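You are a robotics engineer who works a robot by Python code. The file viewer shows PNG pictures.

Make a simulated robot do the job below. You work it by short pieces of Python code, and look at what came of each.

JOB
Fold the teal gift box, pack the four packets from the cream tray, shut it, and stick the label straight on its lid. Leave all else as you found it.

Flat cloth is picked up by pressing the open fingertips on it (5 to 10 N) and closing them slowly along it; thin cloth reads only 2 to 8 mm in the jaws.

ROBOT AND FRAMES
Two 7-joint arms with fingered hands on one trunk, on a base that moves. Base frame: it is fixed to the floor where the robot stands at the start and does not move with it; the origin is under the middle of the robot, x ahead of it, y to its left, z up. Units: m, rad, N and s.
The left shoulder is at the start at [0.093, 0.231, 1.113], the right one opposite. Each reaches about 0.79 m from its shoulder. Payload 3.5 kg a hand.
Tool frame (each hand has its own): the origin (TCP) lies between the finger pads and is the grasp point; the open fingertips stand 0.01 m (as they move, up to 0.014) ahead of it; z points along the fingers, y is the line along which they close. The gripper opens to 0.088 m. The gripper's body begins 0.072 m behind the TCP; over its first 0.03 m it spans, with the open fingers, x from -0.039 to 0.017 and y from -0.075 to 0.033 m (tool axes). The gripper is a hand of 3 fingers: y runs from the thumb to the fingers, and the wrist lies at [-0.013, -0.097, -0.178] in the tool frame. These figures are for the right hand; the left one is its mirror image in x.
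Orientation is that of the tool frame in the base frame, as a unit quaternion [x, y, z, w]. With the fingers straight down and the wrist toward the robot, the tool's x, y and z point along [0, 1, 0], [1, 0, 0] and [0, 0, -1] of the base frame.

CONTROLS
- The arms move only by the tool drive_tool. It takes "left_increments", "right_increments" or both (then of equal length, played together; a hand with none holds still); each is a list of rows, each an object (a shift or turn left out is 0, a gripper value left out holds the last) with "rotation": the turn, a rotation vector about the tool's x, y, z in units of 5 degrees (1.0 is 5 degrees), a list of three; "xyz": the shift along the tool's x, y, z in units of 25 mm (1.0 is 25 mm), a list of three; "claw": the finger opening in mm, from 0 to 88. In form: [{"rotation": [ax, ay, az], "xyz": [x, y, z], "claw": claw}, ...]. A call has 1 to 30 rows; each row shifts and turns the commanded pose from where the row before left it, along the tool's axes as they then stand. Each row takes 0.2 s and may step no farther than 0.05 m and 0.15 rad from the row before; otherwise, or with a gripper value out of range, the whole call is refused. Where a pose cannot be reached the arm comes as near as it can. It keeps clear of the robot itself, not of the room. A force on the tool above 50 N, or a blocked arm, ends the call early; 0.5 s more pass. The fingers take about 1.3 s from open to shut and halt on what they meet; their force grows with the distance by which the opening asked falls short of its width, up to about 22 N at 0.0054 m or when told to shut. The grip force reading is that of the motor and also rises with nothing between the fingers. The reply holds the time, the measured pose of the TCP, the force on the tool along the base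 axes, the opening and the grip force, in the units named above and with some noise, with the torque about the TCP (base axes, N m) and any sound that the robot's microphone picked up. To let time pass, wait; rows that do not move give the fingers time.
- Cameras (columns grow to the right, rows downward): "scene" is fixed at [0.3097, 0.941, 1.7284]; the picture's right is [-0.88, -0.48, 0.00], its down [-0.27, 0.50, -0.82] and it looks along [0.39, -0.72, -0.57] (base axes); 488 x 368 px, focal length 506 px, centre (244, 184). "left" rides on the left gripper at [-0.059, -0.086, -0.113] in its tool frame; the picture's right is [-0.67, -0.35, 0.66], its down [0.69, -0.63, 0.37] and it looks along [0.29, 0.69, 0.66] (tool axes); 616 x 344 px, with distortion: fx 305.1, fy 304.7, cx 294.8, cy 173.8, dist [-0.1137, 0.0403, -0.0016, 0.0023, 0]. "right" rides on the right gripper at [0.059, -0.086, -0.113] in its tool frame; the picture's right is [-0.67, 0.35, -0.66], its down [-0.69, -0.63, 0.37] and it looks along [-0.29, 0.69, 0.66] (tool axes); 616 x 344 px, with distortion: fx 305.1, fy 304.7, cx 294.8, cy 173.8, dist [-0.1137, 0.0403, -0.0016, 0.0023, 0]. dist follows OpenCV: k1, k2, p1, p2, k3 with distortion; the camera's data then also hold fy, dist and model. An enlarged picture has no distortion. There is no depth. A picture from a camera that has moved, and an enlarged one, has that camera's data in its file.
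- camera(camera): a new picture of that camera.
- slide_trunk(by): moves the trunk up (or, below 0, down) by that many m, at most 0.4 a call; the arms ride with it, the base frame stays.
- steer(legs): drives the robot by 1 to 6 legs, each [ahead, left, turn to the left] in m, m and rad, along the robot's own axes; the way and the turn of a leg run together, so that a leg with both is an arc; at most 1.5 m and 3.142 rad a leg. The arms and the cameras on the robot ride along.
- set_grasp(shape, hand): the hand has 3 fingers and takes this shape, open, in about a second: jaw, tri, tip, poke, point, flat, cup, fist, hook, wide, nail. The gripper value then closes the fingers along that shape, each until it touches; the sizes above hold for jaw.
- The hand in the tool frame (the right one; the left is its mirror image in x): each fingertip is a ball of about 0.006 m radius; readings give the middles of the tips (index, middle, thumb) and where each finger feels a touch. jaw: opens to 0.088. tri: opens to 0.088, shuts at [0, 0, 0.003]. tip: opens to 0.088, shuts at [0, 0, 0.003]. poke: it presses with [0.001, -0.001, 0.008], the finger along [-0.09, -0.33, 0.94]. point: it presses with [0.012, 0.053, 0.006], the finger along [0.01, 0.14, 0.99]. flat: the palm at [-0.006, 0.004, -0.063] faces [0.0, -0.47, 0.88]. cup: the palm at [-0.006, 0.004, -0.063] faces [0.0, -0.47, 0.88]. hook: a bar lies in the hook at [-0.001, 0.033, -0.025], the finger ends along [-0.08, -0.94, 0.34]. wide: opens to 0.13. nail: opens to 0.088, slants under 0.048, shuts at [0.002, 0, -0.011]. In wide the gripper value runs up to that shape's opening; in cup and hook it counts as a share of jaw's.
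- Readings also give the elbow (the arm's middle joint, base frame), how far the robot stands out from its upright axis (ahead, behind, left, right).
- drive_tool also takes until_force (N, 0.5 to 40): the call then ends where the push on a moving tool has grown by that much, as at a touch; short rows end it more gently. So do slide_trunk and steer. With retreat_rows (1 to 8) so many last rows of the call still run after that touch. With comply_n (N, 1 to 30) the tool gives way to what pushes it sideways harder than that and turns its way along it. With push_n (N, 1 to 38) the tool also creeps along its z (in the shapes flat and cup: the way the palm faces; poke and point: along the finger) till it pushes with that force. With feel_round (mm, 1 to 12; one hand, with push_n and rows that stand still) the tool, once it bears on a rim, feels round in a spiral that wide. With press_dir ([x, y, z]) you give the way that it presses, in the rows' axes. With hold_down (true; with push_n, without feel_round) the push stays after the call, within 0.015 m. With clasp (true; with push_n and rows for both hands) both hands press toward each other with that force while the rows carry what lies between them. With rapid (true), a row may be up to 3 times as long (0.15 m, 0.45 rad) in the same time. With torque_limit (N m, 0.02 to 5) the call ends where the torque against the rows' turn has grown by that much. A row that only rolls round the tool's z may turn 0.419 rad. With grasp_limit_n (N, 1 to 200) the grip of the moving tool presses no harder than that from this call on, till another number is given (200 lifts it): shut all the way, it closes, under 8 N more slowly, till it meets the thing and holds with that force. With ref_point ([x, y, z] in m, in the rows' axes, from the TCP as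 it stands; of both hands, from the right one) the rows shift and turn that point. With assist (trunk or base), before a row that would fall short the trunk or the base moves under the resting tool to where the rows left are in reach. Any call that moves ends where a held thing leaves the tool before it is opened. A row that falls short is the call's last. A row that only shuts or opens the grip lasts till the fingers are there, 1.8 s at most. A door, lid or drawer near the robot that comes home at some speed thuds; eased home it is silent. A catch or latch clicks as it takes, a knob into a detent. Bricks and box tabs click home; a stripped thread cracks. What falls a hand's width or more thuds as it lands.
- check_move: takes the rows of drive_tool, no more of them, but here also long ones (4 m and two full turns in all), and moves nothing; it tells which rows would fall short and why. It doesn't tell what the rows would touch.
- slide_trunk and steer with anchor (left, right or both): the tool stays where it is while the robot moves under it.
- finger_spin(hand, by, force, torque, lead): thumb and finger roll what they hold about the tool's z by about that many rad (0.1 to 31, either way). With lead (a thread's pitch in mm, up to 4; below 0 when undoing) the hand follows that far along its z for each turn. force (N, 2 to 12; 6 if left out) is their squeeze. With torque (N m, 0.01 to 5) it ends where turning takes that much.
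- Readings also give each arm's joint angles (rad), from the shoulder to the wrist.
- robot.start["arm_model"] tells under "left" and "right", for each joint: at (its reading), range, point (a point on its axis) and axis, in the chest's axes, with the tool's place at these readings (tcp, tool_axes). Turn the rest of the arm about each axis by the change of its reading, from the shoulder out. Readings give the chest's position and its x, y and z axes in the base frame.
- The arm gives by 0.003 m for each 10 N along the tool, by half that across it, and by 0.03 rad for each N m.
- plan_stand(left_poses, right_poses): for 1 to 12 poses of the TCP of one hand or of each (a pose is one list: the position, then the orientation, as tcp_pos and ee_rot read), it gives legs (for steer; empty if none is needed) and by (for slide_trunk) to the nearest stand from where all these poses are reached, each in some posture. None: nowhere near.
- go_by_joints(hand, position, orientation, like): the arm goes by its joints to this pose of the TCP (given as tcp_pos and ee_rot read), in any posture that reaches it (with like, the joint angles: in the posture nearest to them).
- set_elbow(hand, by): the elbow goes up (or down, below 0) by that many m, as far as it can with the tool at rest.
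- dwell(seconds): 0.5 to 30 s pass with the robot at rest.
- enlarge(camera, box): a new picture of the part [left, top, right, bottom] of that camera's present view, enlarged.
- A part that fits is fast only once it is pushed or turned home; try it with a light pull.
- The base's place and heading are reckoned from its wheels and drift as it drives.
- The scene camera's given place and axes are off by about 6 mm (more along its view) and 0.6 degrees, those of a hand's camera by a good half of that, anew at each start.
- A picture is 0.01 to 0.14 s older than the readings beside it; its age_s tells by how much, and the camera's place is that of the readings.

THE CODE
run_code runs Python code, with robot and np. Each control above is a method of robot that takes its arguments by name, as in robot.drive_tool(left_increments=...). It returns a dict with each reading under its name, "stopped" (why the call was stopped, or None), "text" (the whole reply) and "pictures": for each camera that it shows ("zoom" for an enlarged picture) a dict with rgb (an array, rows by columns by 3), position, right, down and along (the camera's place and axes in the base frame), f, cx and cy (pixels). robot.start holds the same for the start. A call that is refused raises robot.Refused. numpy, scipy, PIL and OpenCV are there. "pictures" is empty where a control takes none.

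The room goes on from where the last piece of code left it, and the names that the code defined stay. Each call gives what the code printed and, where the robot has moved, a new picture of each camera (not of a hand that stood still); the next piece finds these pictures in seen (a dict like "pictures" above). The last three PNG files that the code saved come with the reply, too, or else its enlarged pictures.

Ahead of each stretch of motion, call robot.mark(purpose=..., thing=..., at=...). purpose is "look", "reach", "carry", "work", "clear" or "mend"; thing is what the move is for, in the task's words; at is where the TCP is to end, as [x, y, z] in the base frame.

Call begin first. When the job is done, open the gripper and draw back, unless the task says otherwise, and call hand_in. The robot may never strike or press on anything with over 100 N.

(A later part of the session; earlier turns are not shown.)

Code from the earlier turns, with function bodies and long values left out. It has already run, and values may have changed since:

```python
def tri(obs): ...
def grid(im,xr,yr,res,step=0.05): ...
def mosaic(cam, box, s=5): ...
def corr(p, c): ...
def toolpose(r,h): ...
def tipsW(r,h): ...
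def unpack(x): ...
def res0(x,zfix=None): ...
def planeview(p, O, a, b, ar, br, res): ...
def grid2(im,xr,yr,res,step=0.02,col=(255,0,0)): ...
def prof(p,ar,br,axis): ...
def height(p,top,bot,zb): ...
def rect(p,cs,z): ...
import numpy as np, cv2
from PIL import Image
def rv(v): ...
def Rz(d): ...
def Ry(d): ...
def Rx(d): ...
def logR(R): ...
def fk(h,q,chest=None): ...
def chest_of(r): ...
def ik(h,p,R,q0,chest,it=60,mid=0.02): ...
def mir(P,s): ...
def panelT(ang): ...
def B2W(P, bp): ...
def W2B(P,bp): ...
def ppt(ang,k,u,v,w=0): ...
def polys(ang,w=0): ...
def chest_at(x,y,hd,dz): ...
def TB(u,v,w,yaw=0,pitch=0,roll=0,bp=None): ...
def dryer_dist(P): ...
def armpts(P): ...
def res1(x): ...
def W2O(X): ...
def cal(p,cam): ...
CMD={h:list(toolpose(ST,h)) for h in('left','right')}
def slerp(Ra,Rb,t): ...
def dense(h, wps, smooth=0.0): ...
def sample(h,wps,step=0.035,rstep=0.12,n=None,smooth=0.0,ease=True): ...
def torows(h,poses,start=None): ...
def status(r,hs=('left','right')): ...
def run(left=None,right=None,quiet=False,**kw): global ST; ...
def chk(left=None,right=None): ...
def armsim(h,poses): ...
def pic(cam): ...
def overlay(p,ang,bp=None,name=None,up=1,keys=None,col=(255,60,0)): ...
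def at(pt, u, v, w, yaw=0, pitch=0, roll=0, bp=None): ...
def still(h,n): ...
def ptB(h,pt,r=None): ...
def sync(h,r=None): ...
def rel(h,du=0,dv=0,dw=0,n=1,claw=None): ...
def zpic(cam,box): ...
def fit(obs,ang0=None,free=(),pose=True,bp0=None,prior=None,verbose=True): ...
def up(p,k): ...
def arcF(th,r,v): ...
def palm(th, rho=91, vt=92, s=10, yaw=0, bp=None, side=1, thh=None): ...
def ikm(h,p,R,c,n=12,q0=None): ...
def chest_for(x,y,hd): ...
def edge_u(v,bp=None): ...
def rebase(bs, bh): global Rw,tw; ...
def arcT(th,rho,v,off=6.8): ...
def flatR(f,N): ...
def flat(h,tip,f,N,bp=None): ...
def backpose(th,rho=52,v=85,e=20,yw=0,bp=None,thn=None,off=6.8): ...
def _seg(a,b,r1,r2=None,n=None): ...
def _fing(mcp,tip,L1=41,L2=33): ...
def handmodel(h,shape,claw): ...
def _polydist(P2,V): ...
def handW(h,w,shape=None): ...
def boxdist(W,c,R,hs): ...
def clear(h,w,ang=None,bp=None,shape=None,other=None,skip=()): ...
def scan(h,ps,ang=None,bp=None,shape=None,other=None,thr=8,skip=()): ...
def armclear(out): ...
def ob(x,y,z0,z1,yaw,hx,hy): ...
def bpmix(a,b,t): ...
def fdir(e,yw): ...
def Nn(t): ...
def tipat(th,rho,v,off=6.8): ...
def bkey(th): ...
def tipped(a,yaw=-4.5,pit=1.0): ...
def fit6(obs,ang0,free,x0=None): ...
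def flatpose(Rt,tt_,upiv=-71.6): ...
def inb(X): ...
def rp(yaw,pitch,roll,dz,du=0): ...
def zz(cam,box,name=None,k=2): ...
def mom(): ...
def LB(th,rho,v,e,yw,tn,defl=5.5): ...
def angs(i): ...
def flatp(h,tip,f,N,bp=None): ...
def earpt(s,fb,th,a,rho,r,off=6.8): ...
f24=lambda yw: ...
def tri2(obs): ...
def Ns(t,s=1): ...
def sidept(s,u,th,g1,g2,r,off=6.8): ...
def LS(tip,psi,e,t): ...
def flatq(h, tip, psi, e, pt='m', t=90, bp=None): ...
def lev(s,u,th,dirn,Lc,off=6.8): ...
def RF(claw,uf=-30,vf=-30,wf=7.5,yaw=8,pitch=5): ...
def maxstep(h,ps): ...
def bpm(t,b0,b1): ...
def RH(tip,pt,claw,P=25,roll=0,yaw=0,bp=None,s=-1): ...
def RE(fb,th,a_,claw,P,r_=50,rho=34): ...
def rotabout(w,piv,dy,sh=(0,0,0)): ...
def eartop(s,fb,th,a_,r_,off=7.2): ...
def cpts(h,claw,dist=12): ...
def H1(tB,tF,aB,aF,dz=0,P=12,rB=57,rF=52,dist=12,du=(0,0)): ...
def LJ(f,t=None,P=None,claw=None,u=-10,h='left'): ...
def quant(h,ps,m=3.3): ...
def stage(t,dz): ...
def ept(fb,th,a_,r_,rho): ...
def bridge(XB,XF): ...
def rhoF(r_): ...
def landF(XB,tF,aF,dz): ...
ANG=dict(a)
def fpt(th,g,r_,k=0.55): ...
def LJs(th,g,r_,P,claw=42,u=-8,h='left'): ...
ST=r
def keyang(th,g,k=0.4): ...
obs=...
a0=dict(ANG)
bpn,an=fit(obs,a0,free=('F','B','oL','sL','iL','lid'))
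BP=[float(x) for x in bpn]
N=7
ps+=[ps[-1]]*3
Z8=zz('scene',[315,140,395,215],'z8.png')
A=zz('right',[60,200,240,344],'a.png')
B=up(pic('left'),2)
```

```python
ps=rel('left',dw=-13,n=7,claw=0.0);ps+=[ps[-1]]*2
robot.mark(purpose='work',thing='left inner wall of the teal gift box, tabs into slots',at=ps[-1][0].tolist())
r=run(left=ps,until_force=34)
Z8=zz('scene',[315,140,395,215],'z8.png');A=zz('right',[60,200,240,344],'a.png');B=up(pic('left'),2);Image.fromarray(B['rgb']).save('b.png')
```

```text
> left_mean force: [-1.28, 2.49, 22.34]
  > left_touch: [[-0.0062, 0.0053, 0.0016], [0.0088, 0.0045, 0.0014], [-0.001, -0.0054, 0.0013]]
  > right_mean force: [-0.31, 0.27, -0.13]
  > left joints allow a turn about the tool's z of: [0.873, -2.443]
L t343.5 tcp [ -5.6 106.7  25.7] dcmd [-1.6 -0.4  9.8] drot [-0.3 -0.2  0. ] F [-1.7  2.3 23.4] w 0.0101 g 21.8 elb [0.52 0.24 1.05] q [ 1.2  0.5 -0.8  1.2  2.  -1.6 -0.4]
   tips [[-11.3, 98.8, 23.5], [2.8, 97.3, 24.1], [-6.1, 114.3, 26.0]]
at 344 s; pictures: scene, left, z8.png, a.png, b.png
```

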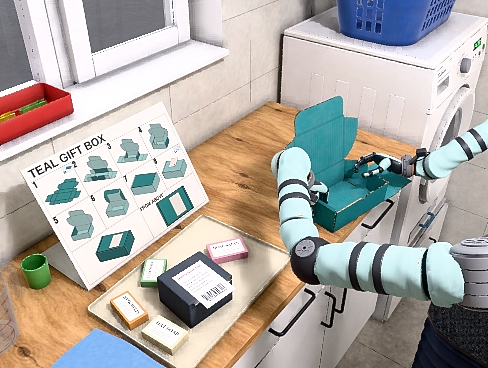

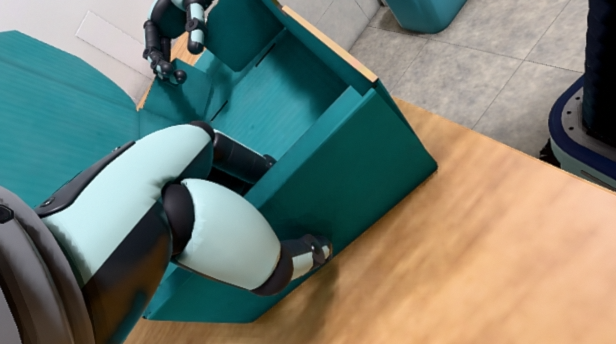

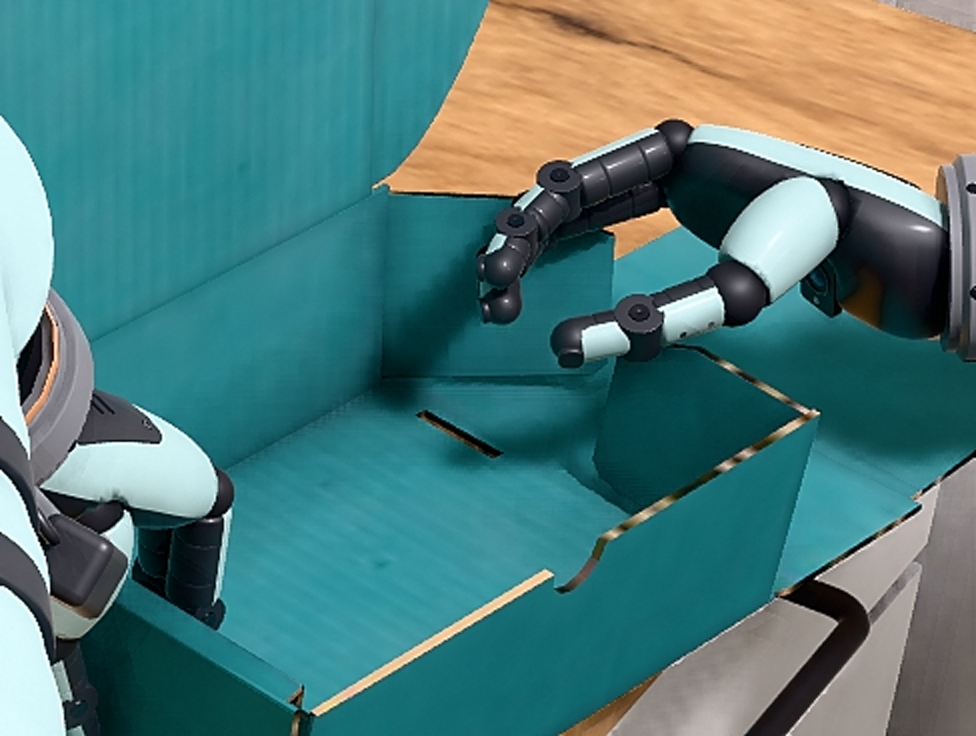

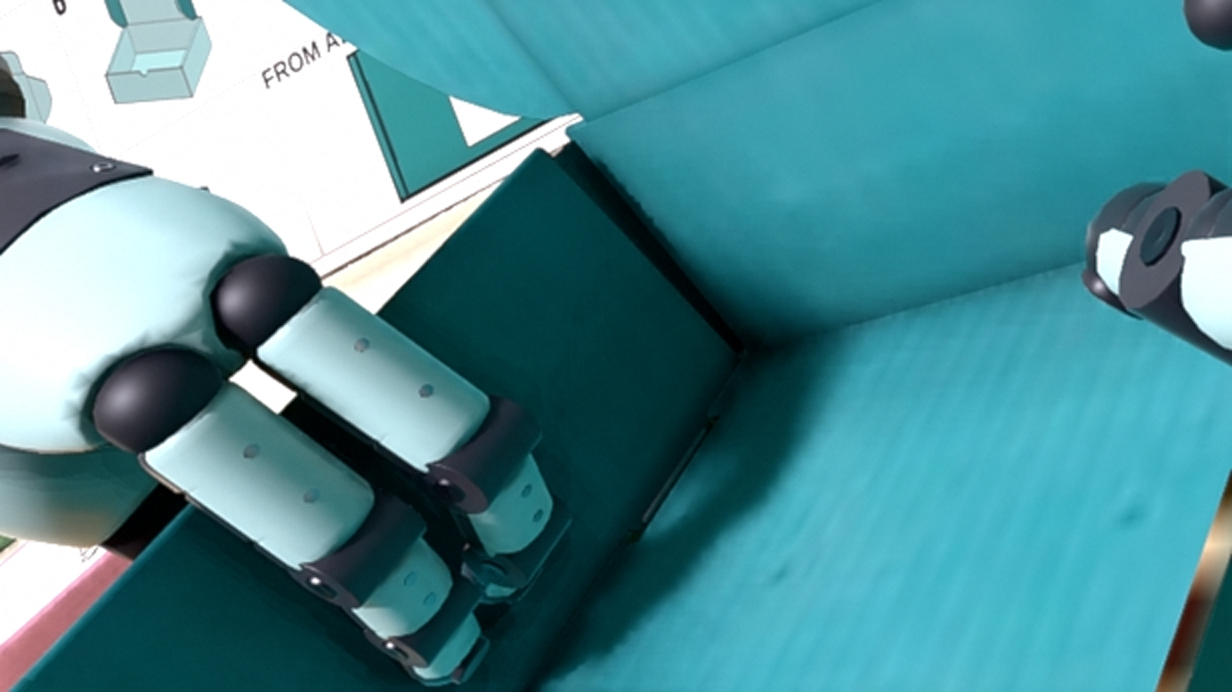

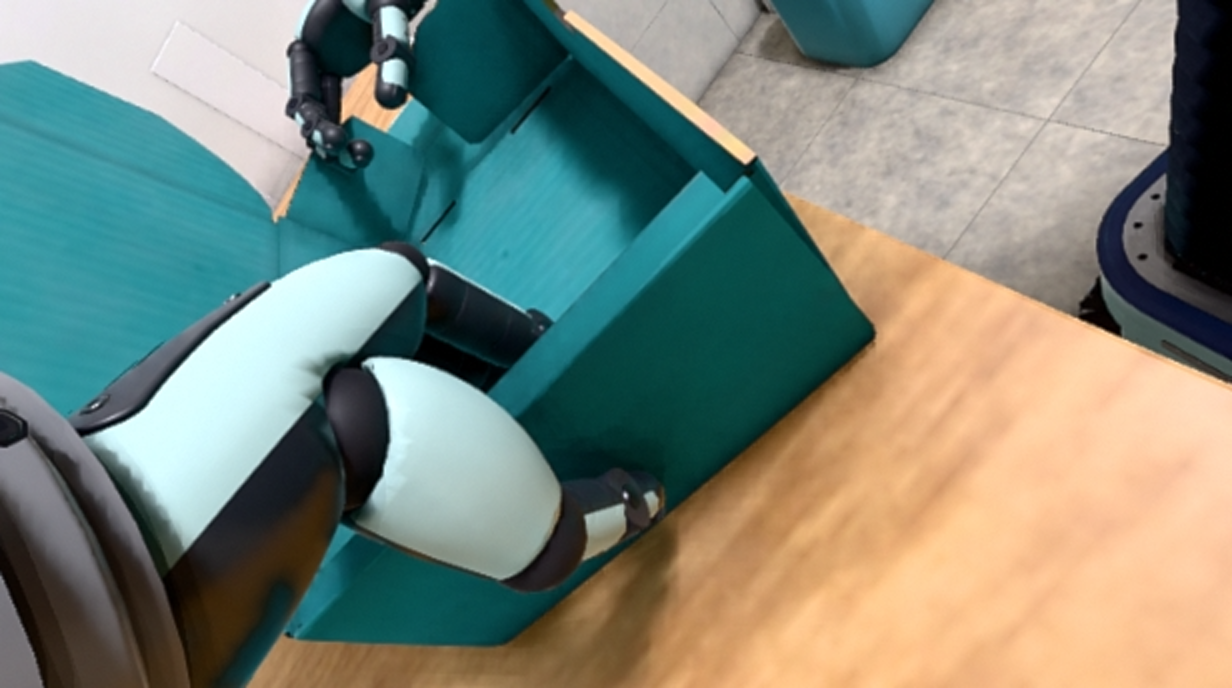

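```python
print(r['text'][-900:])
A1=zz('right',[135,265,185,320],'a.png');B1=zz('left',[320,55,420,135],'b.png');Z1=zz('scene',[325,195,355,220],'z8.png')
```

```text
eft_joint angles: [1.196, 0.517, -0.787, 1.243, 2.0, -1.587, -0.393]
left_elbow: [0.5228, 0.2422, 1.0524]
right_tcp_pos: [0.5775, -0.2659, 0.9486]
right_ee_rot: [0.676, 0.385, 0.561, -0.283]
right_wrist_force: [-0.5, -0.4, 1.1]
right_mean force: [-0.31, 0.27, -0.13]
right_torque: [-0.01, -0.02, -0.04]
right_width: 0.0185
right_grip_force: 0.1
right_shape: jaw
right_fingertips: [[0.0058, 0.0164, 0.0034], [-0.0086, 0.0146, 0.0027], [0.0007, -0.0166, 0.0028]]
right_joint angles: [1.143, 1.274, -1.574, 1.892, 1.813, 0.618, 0.686]
right_elbow: [0.1993, -0.4827, 1.1322]
left joints allow a turn about the tool's z of: [0.873, -2.443]
trunk travel left (down, up): [-0.234, 0.221]
robot x, y, heading: [0.1049, 0.0547, -0.298]
stands out: [0.617, 0.262, 0.383, 0.558]
chest position: [0.1155, 0.0482, 1.1571]
chest axes: [[0.948, -0.2907, -0.1297], [0.2933, 0.956, 0.0005], [0.1239, -0.0385, 0.9916]]
at 344 s; pictures: a.png, b.png, z8.png
```

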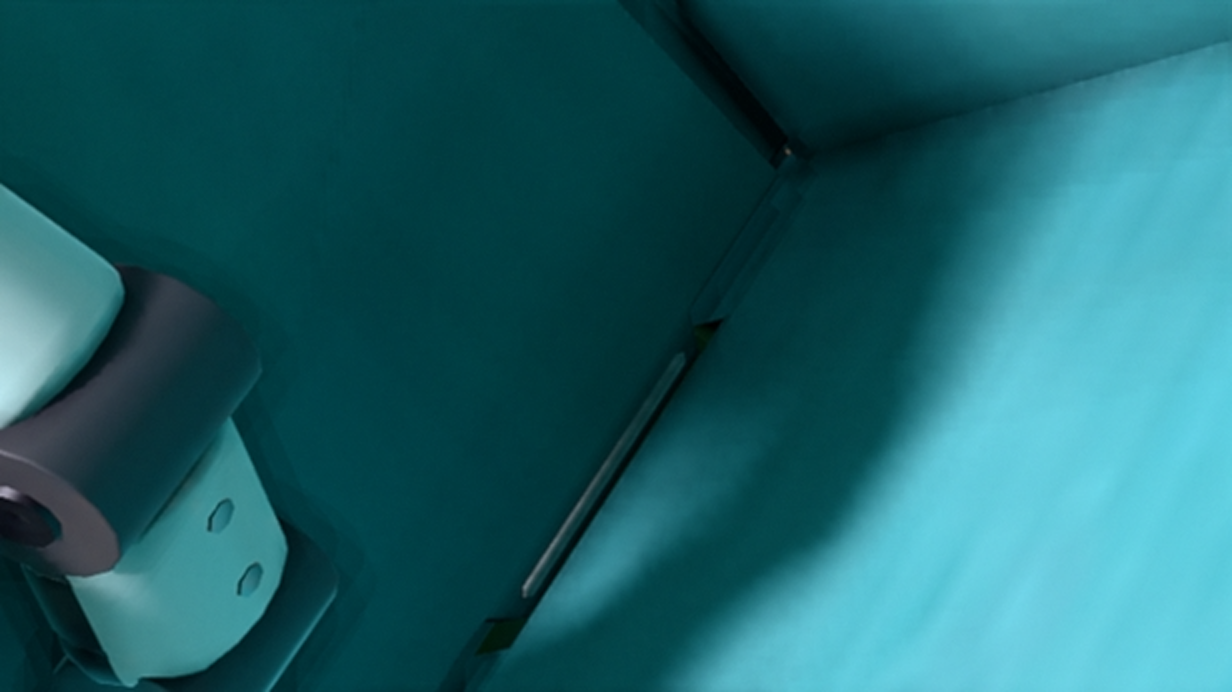

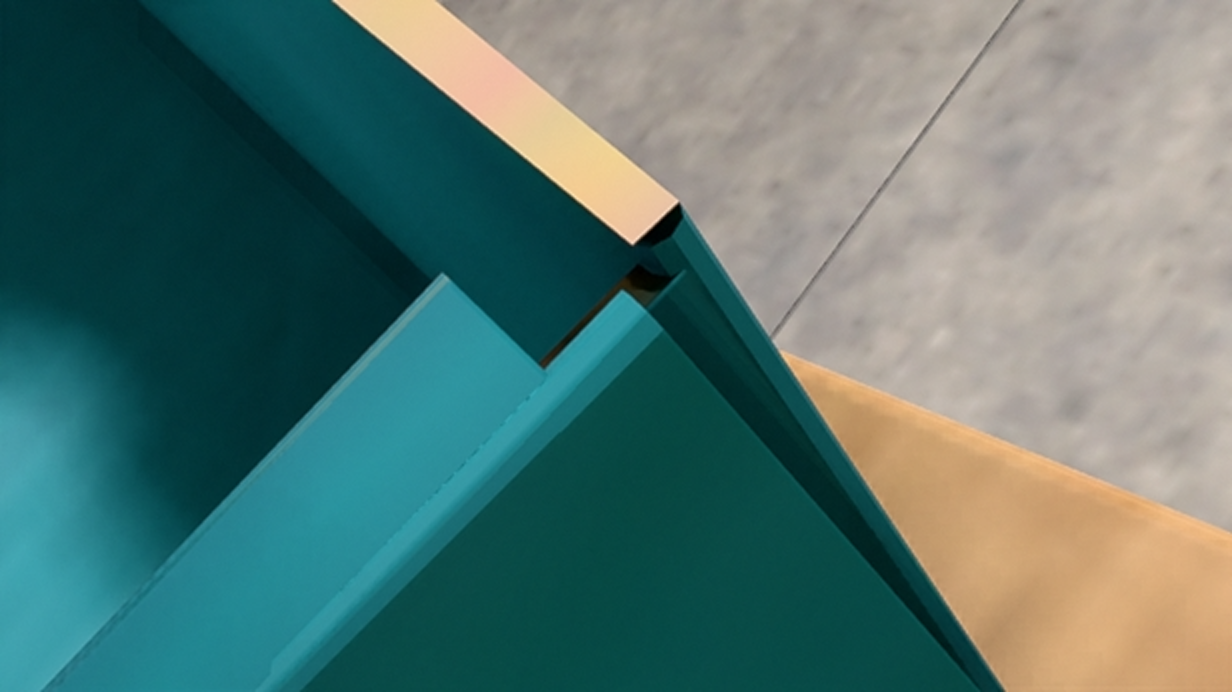

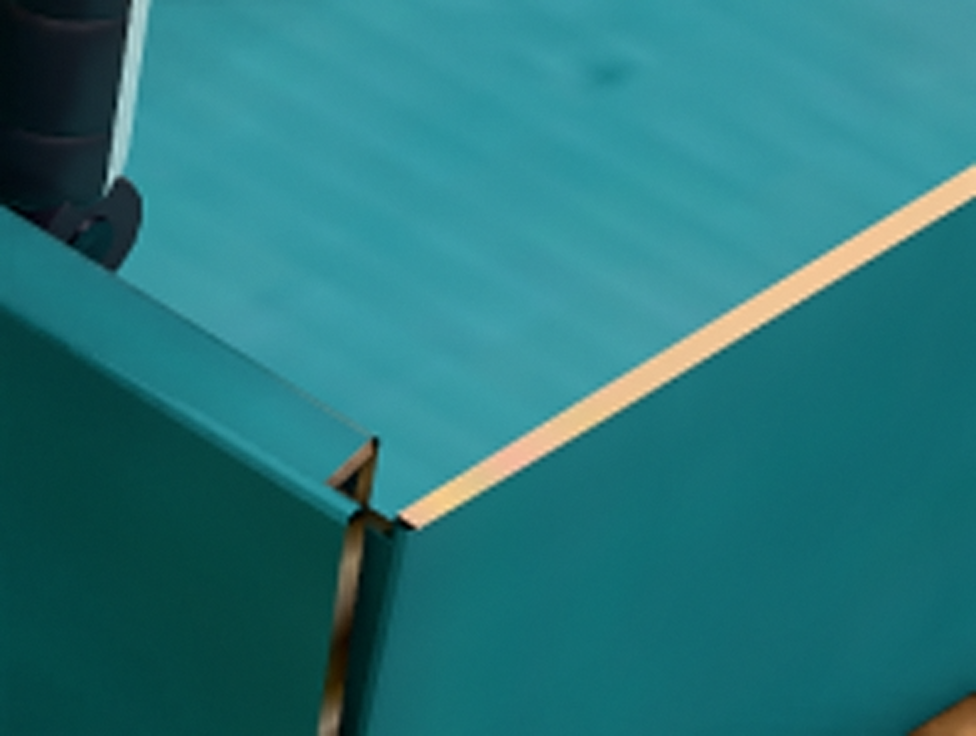

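```python
ps=rel('left',dw=-11,n=6,claw=0.0);ps+=[ps[-1]]*3
r=run(left=ps,until_force=20)
A1=zz('right',[135,265,185,320],'a.png');B1=zz('left',[300,45,420,135],'b.png');Z1=zz('scene',[325,195,355,220],'z8.png')
```

```text
> left_mean force: [0.31, 2.81, 27.73]
  > left_touch: [[-0.006, 0.0038, 0.0014], [0.0094, 0.0042, 0.0009], [0.0001, -0.005, 0.0014]]
  > right_mean force: [-0.2, 0.16, -0.09]
  > left joints allow a turn about the tool's z of: [0.873, -2.443]
L t345.5 tcp [ -4.9 104.8  17.6] dcmd [-0.9 -2.3 12.7] drot [-0.3 -0.1  0. ] F [-1.1  2.4 27. ] w 0.0107 g 21.9 elb [0.52 0.25 1.05] q [ 1.2  0.5 -0.8  1.2  2.  -1.6 -0.4]
   tips [[-10.7, 98.0, 17.0], [3.5, 97.3, 16.0], [-5.0, 113.9, 16.6]]
at 346 s; pictures: scene, left, a.png, b.png, z8.png
```

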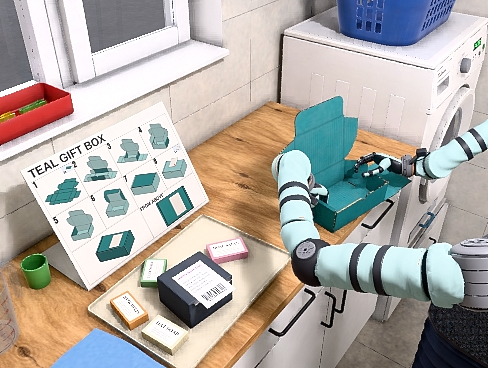

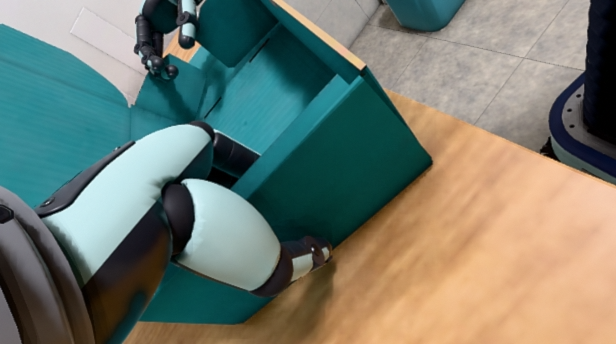

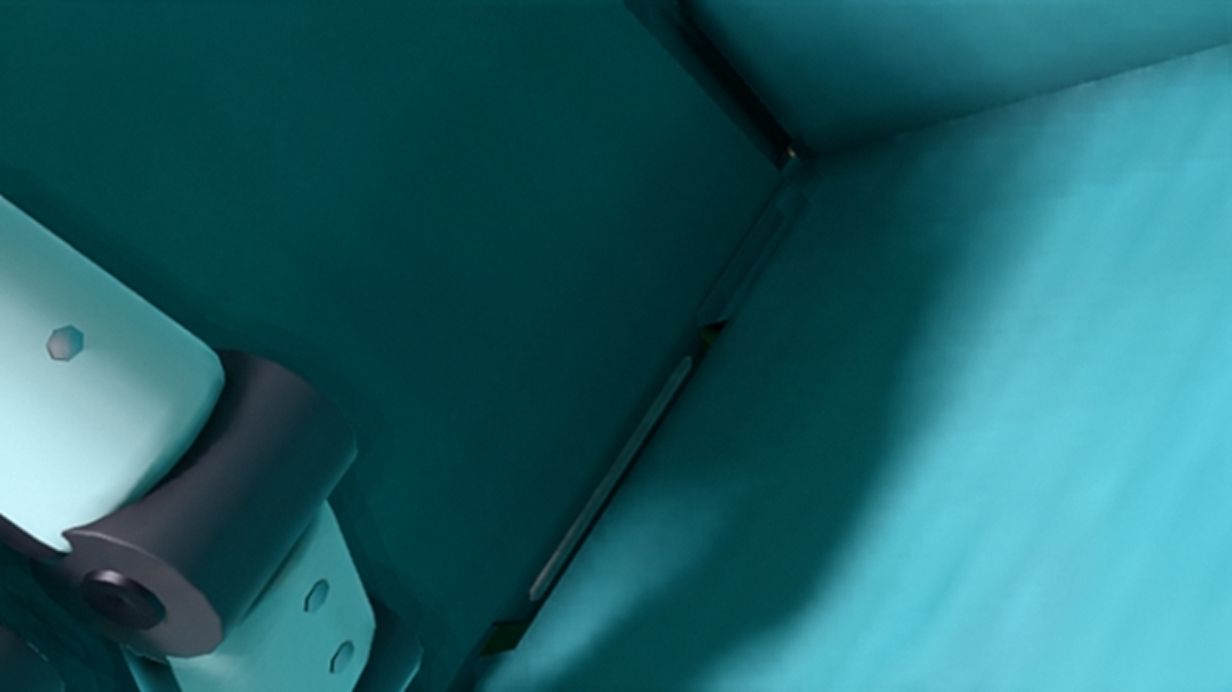

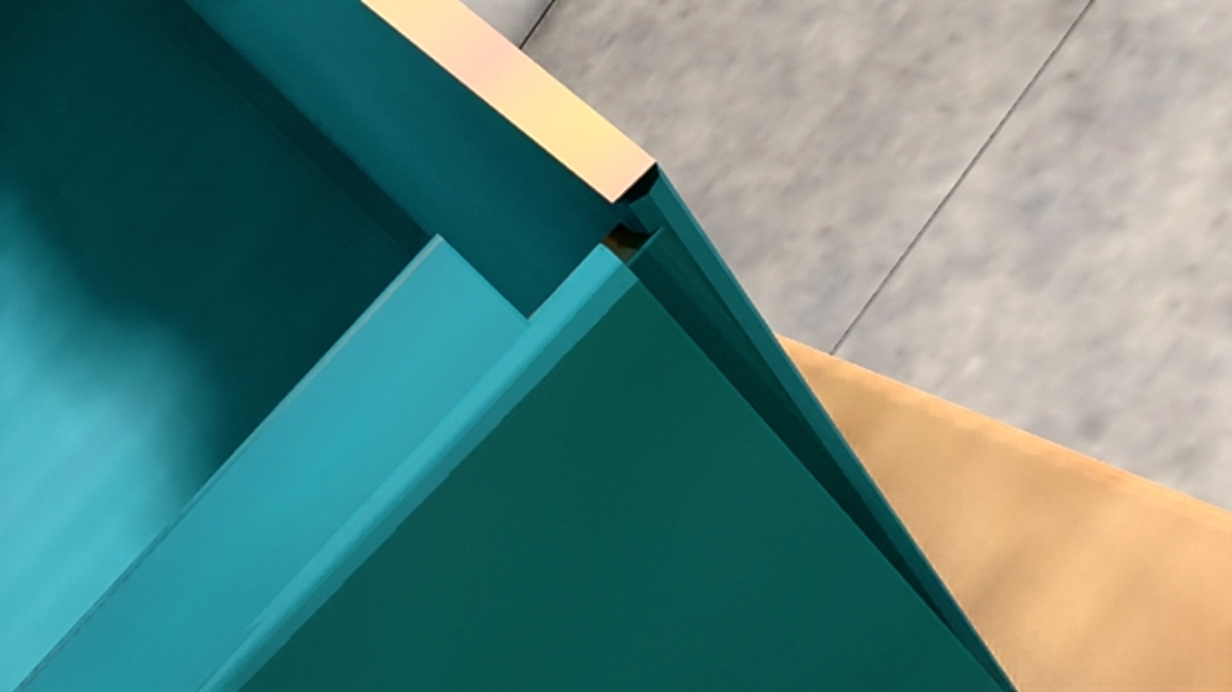

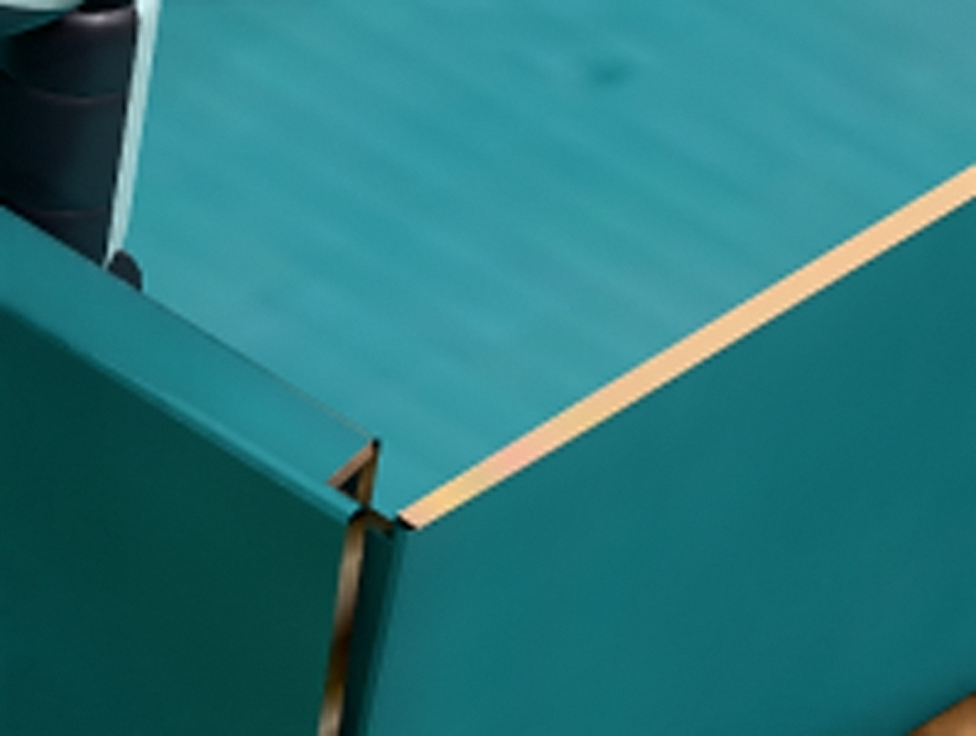

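```python
Z8=zz('scene',[315,140,395,215],'z8.png');A=up(pic('right'),2);Image.fromarray(A['rgb']).save('a.png');B=up(pic('left'),2);Image.fromarray(B['rgb']).save('b.png')
```

```text
at 346 s; pictures: z8.png, a.png, b.png
```

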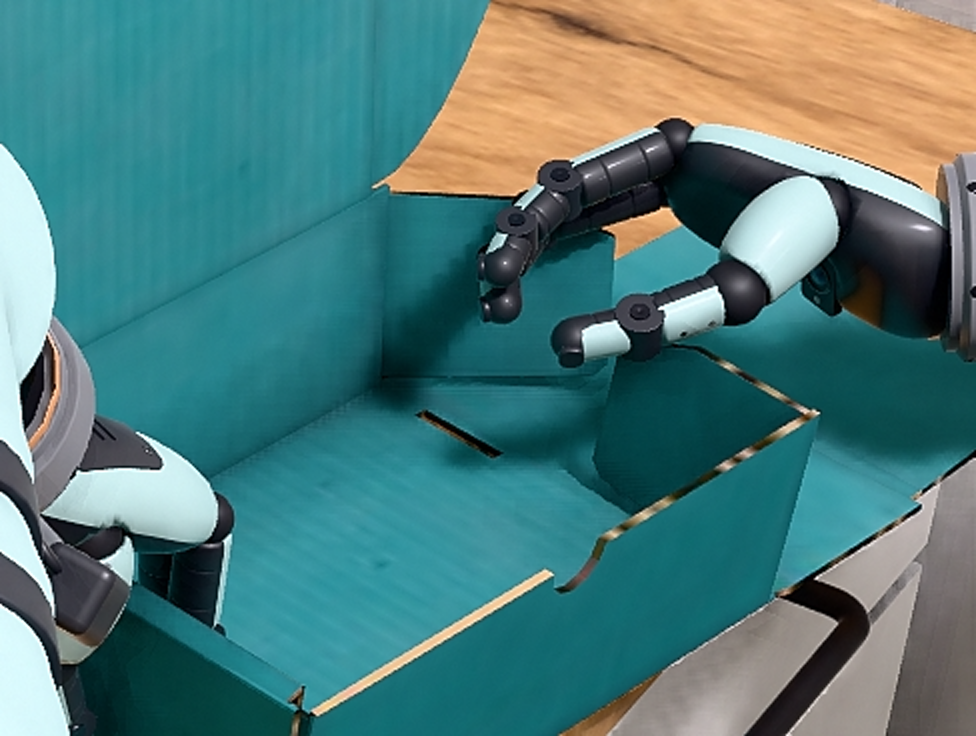

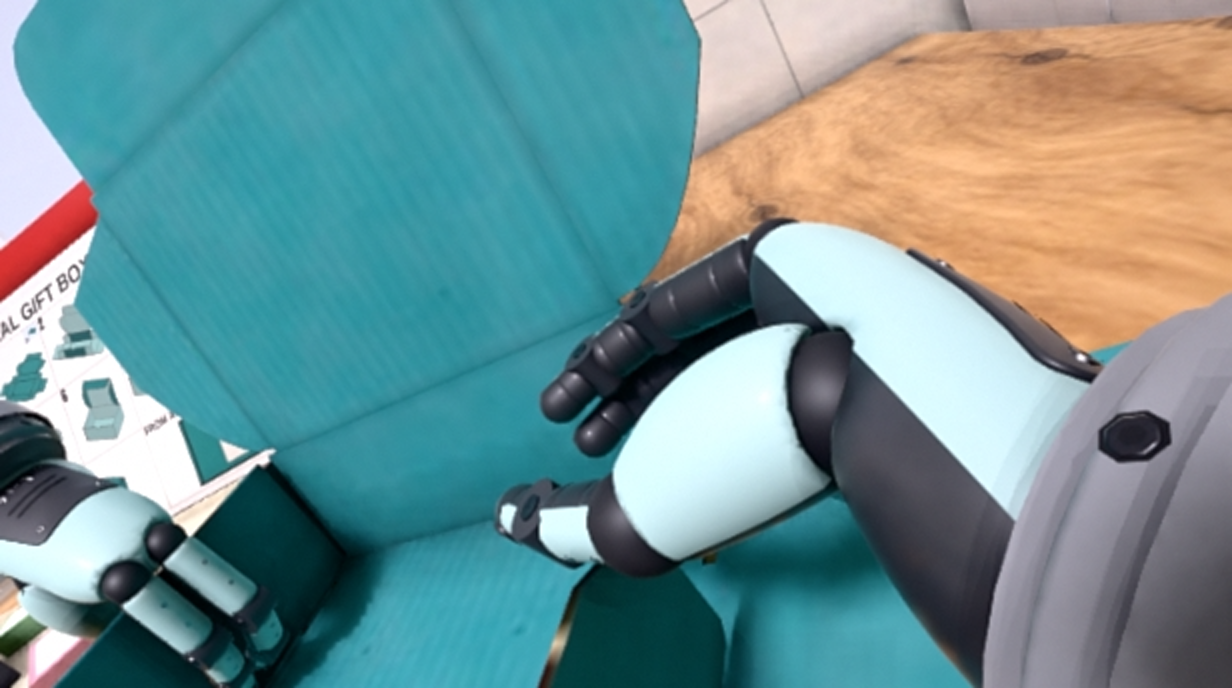

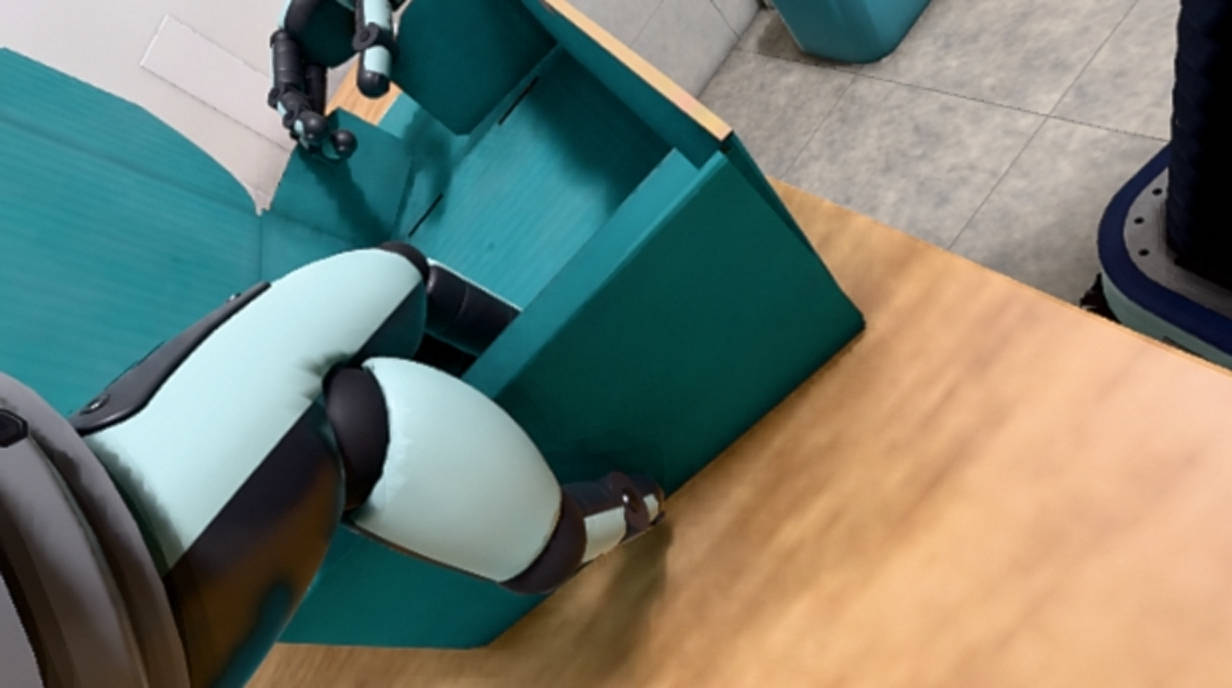

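```python
obs=[(Z8,'F',(-140,-106,0),816,411),(Z8,'F',(-140,106,0),313,714),(Z8,'base',(38,-102.3,0),460,433),(Z8,'base',(-71.6,-109,0),777,596),(Z8,'B',(140.2,-97.2,0),376,185),
(B,'base',(-71.6,109,0),863,322),(B,'F',(-140,106,0),727,136),(B,'base',(71.6,109,0),486,646),(B,'base',(-38,-102.3,0),519,100),(B,'base',(38,-102.3,0),426,214),
(A,'lid',(253,157,0),75,305),(A,'lid',(203,-157,0),699,40),(A,'B',(140.2,106,0),271,452)]
a0=dict(ANG);a0.update(oL=90,sL=68,iL=112,F=88,B=85,eBL=90,eFL=90)
bpn,an=fit(obs,a0,free=('F','B','lid'))
BP=[float(x) for x in bpn];ANG.update({k:float(v) for k,v in an.items()})
X,res=tri2([(B,674,150),(Z8,303,686)]);print('ridge front corner',W2B(X,BP).round(1),res)
X,res=tri2([(A,262,466),(B,674,150)]) ;
status(ST)
LW=handW('left',[*toolpose(ST,'left'),4])
for P,yaw in [(65,0),(55,0),(55,-20),(65,-30),(75,-40)]:
    w=RH((-50,103.5,78),'t',0,P=P,yaw=yaw)
    print(P,yaw);scan('right',[w],ANG,other=LW,thr=22,skip=('counter',));o=armsim('right',sample('right',[w]))
```

```text
pose [  0.602   -0.1788 -21.2812   0.8806] d [-2.4 -0.6 -1. ] ang {'F': 87.1, 'B': 84.2, 'eBL': 90.0, 'eFL': 90.0, 'oL': 90.0, 'sL': 68.0, 'iL': 112.0, 'lid': 1.3, 'eBR': 55.8, 'eFR': 100.0} res [ 1.1 -1.2  0.7 -0.6  0.7  1.  -0.  -0.6 -1.1  2.8  0.5  1.3  0.3  1.   0.8 -0.6  1.6  2.1  1.5  2.5 -0.1  0.2  3.1 -0.9  1.7  2.2]
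ridge front corner [-68.5 103.4  72.3] [ 0.7  0.5  0.3 -0.8]
  > left_mean force: [0.31, 2.81, 27.73]
  > left_touch: [[-0.006, 0.0038, 0.0014], [0.0094, 0.0042, 0.0009], [0.0001, -0.005, 0.0014]]
  > right_mean force: [-0.2, 0.16, -0.09]
  > left joints allow a turn about the tool's z of: [0.873, -2.443]
L t345.5 tcp [ -4.7 106.1  17.6] dcmd [-0.8 -2.3 12.7] drot [-0.3 -0.1  0. ] F [-1.1  2.4 27. ] w 0.0107 g 21.9 elb [0.52 0.25 1.05] q [ 1.2  0.5 -0.8  1.2  2.  -1.6 -0.4]
   tips [[-10.3, 99.2, 17.0], [3.9, 98.7, 16.0], [-4.9, 115.2, 16.6]]
R t345.5 tcp [  8.6 -90.   68.4] dcmd [-2.3 -0.1  2.3] drot [-0.2 -0.1  0.3] F [-0.1 -0.7 -0.4] w 0.0185 g 0.1 elb [ 0.2  -0.48  1.13] q [ 1.1  1.3 -1.6  1.9  1.8  0.6  0.7]
   tips [[25.4, -88.9, 74.1], [23.5, -92.3, 60.1], [-7.0, -83.9, 67.6]]
65 0
right near: middle-other.palm -13@0, index-other.palm -12@0, thumb-sL 0@0, thumb-iL 0@0, middle-other.index 0@0, middle-sL 1@0, middle-iL 1@0, index-sL 3@0, index-iL 4@0, thumb-oL 4@0, index-oL 4@0, thumb-eFL 6@0, middle-eFL 6@0, middle-oL 7@0, index-eFL 8@0, middle-other.middle 10@0, index-other.thenar 12@0, index-other.index 15@0, thumb-F 20@0
right max err 0.088 end q [ 2.6  0.1 -2.5  1.9  2.8  0.4  0.9] elbow [ 0.33 -0.11  1.37] dryer 0.279
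55 0
right near: middle-other.palm -14@0, index-other.palm -11@0, middle-other.index -3@0, middle-sL -1@0, middle-iL -1@0, thumb-sL 0@0, thumb-iL 0@0, index-sL 4@0, index-iL 4@0, thumb-oL 4@0, middle-eFL 4@0, index-oL 5@0, thumb-eFL 6@0, middle-oL 6@0, middle-other.middle 8@0, index-eFL 8@0, index-other.index 12@0, index-other.thenar 14@0, index-other.middle 20@0, thumb-F 20@0
right max err 0.032 end q [ 2.4  0.3 -2.5  1.9  2.8  0.6  0.6] elbow [ 0.35 -0.18  1.36] dryer 0.280
55 -20
right near: index-other.palm -5@0, middle-other.palm -0@0, thumb-sL 0@0, thumb-iL 0@0, middle-other.index 2@0, index-iL 3@0, index-sL 3@0, middle-sL 3@0, middle-iL 3@0, thumb-oL 4@0, thumb-eFL 6@0, index-oL 7@0, middle-eFL 8@0, index-eFL 8@0, index-other.index 8@0, middle-oL 10@0, middle-other.middle 18@0, thumb-F 19@0, index-other.middle 20@0, index-other.thenar 21@0
right max err 0.149 end q [ 2.8 -0.2 -2.5  2.   2.8  0.6  1.5] elbow [ 0.29 -0.    1.34] dryer 0.283
65 -30
right near: index-other.palm -3@0, thumb-sL 0@0, thumb-iL 0@0, index-iL 2@0, index-sL 2@0, thumb-oL 4@0, middle-other.palm 5@0, middle-sL 6@0, middle-iL 6@0, thumb-eFL 6@0, index-oL 7@0, index-eFL 8@0, middle-other.index 8@0, index-other.index 9@0, middle-eFL 10@0, middle-oL 12@0, thumb-F 20@0
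right max err 0.173 end q [ 2.9 -0.4 -2.5  1.9  2.8  0.1  2. ] elbow [0.26 0.03 1.32] dryer 0.282
75 -40
right near: index-other.palm -1@0, thumb-sL 0@0, thumb-iL 0@0, index-iL 2@0, index-sL 2@0, thumb-oL 4@0, thumb-eFL 6@0, middle-iL 7@0, middle-sL 7@0, index-oL 7@0, index-eFL 8@0, middle-other.palm 9@0, index-other.index 10@0, middle-eFL 12@0, middle-other.index 13@0, middle-oL 14@0, thumb-F 20@0
right max err 0.192 end q [ 2.6 -0.1 -2.5  1.7  2.2 -0.7  2.7] elbow [ 0.32 -0.06  1.35] dryer 0.282
at 346 s; pictures: none, as the robot has not moved
```

```python
p,R=CMD['left'];ax=Rz(BP[2])@np.array([1.,0,0])
print('P now',np.degrees(np.arcsin(R[2,1])))
def leanL(dP,dw,dv=0): 
    Q=rv(-ax*np.radians(dP))@R
    return (p+Rz(BP[2])@np.array([0,dv,dw])/1000,Q,0.0)
print('P new',np.degrees(np.arcsin(leanL(12,0)[1][2,1])))
ps=[leanL(12*min(1,i/5),[0,0,0,0,-1,-2.5,-4.5,-6.5,-8.5,-10.5,-12.5,-14][i],dv=-1.5*min(1,i/5)) for i in range(1,12)];ps+=[ps[-1]]*2
armsim('left',ps)
robot.mark(purpose='work',thing='top of the left side wall, tabs into slots',at=B2W([-5,106,10],BP).tolist())
r=run(left=ps,until_force=17,grasp_limit_n=12)
A1=zz('right',[135,265,185,320],'a.png');B1=zz('left',[300,45,420,135],'b.png');Z1=zz('scene',[325,195,355,220],'z8.png')
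```

```text
P now -2.0
P new 9.998197244592198
left max err 0.000 end q [ 1.   0.4 -0.6  1.1  2.  -1.5 -0.6] elbow [0.5  0.25 1.01] dryer 0.662
STOPPED: stopped in row 11 (left hand): the force on the tool changed by as much as was asked; the commanded pose now lies on the row's line, as far along as the tool got
  > left_touch: [[-0.0051, 0.0052, 0.0012], [0.0098, 0.006, 0.0017], [0.0005, -0.0033, 0.0012]]
  > left joints allow a turn about the tool's z of: [0.873, -2.618]
  > stopped in row 11 (left hand): the force on the tool changed by as much as was asked; the commanded pose now lies on the row's line, as far along as the tool got
L t348.2 tcp [ -3.5 106.2   9.3] dcmd [ 0.3 -0.7 18.4] drot [-0.1  0.3  0.2] F [2.6 1.2 4.8] w 0.0119 g 12.1 elb [0.51 0.26 1.02] q [ 1.1  0.5 -0.7  1.2  2.1 -1.5 -0.6]
   tips [[-10.2, 96.8, 7.3], [4.7, 95.9, 8.4], [-3.6, 113.9, 7.5]]
at 348 s; pictures: scene, left, a.png, b.png, z8.png
```

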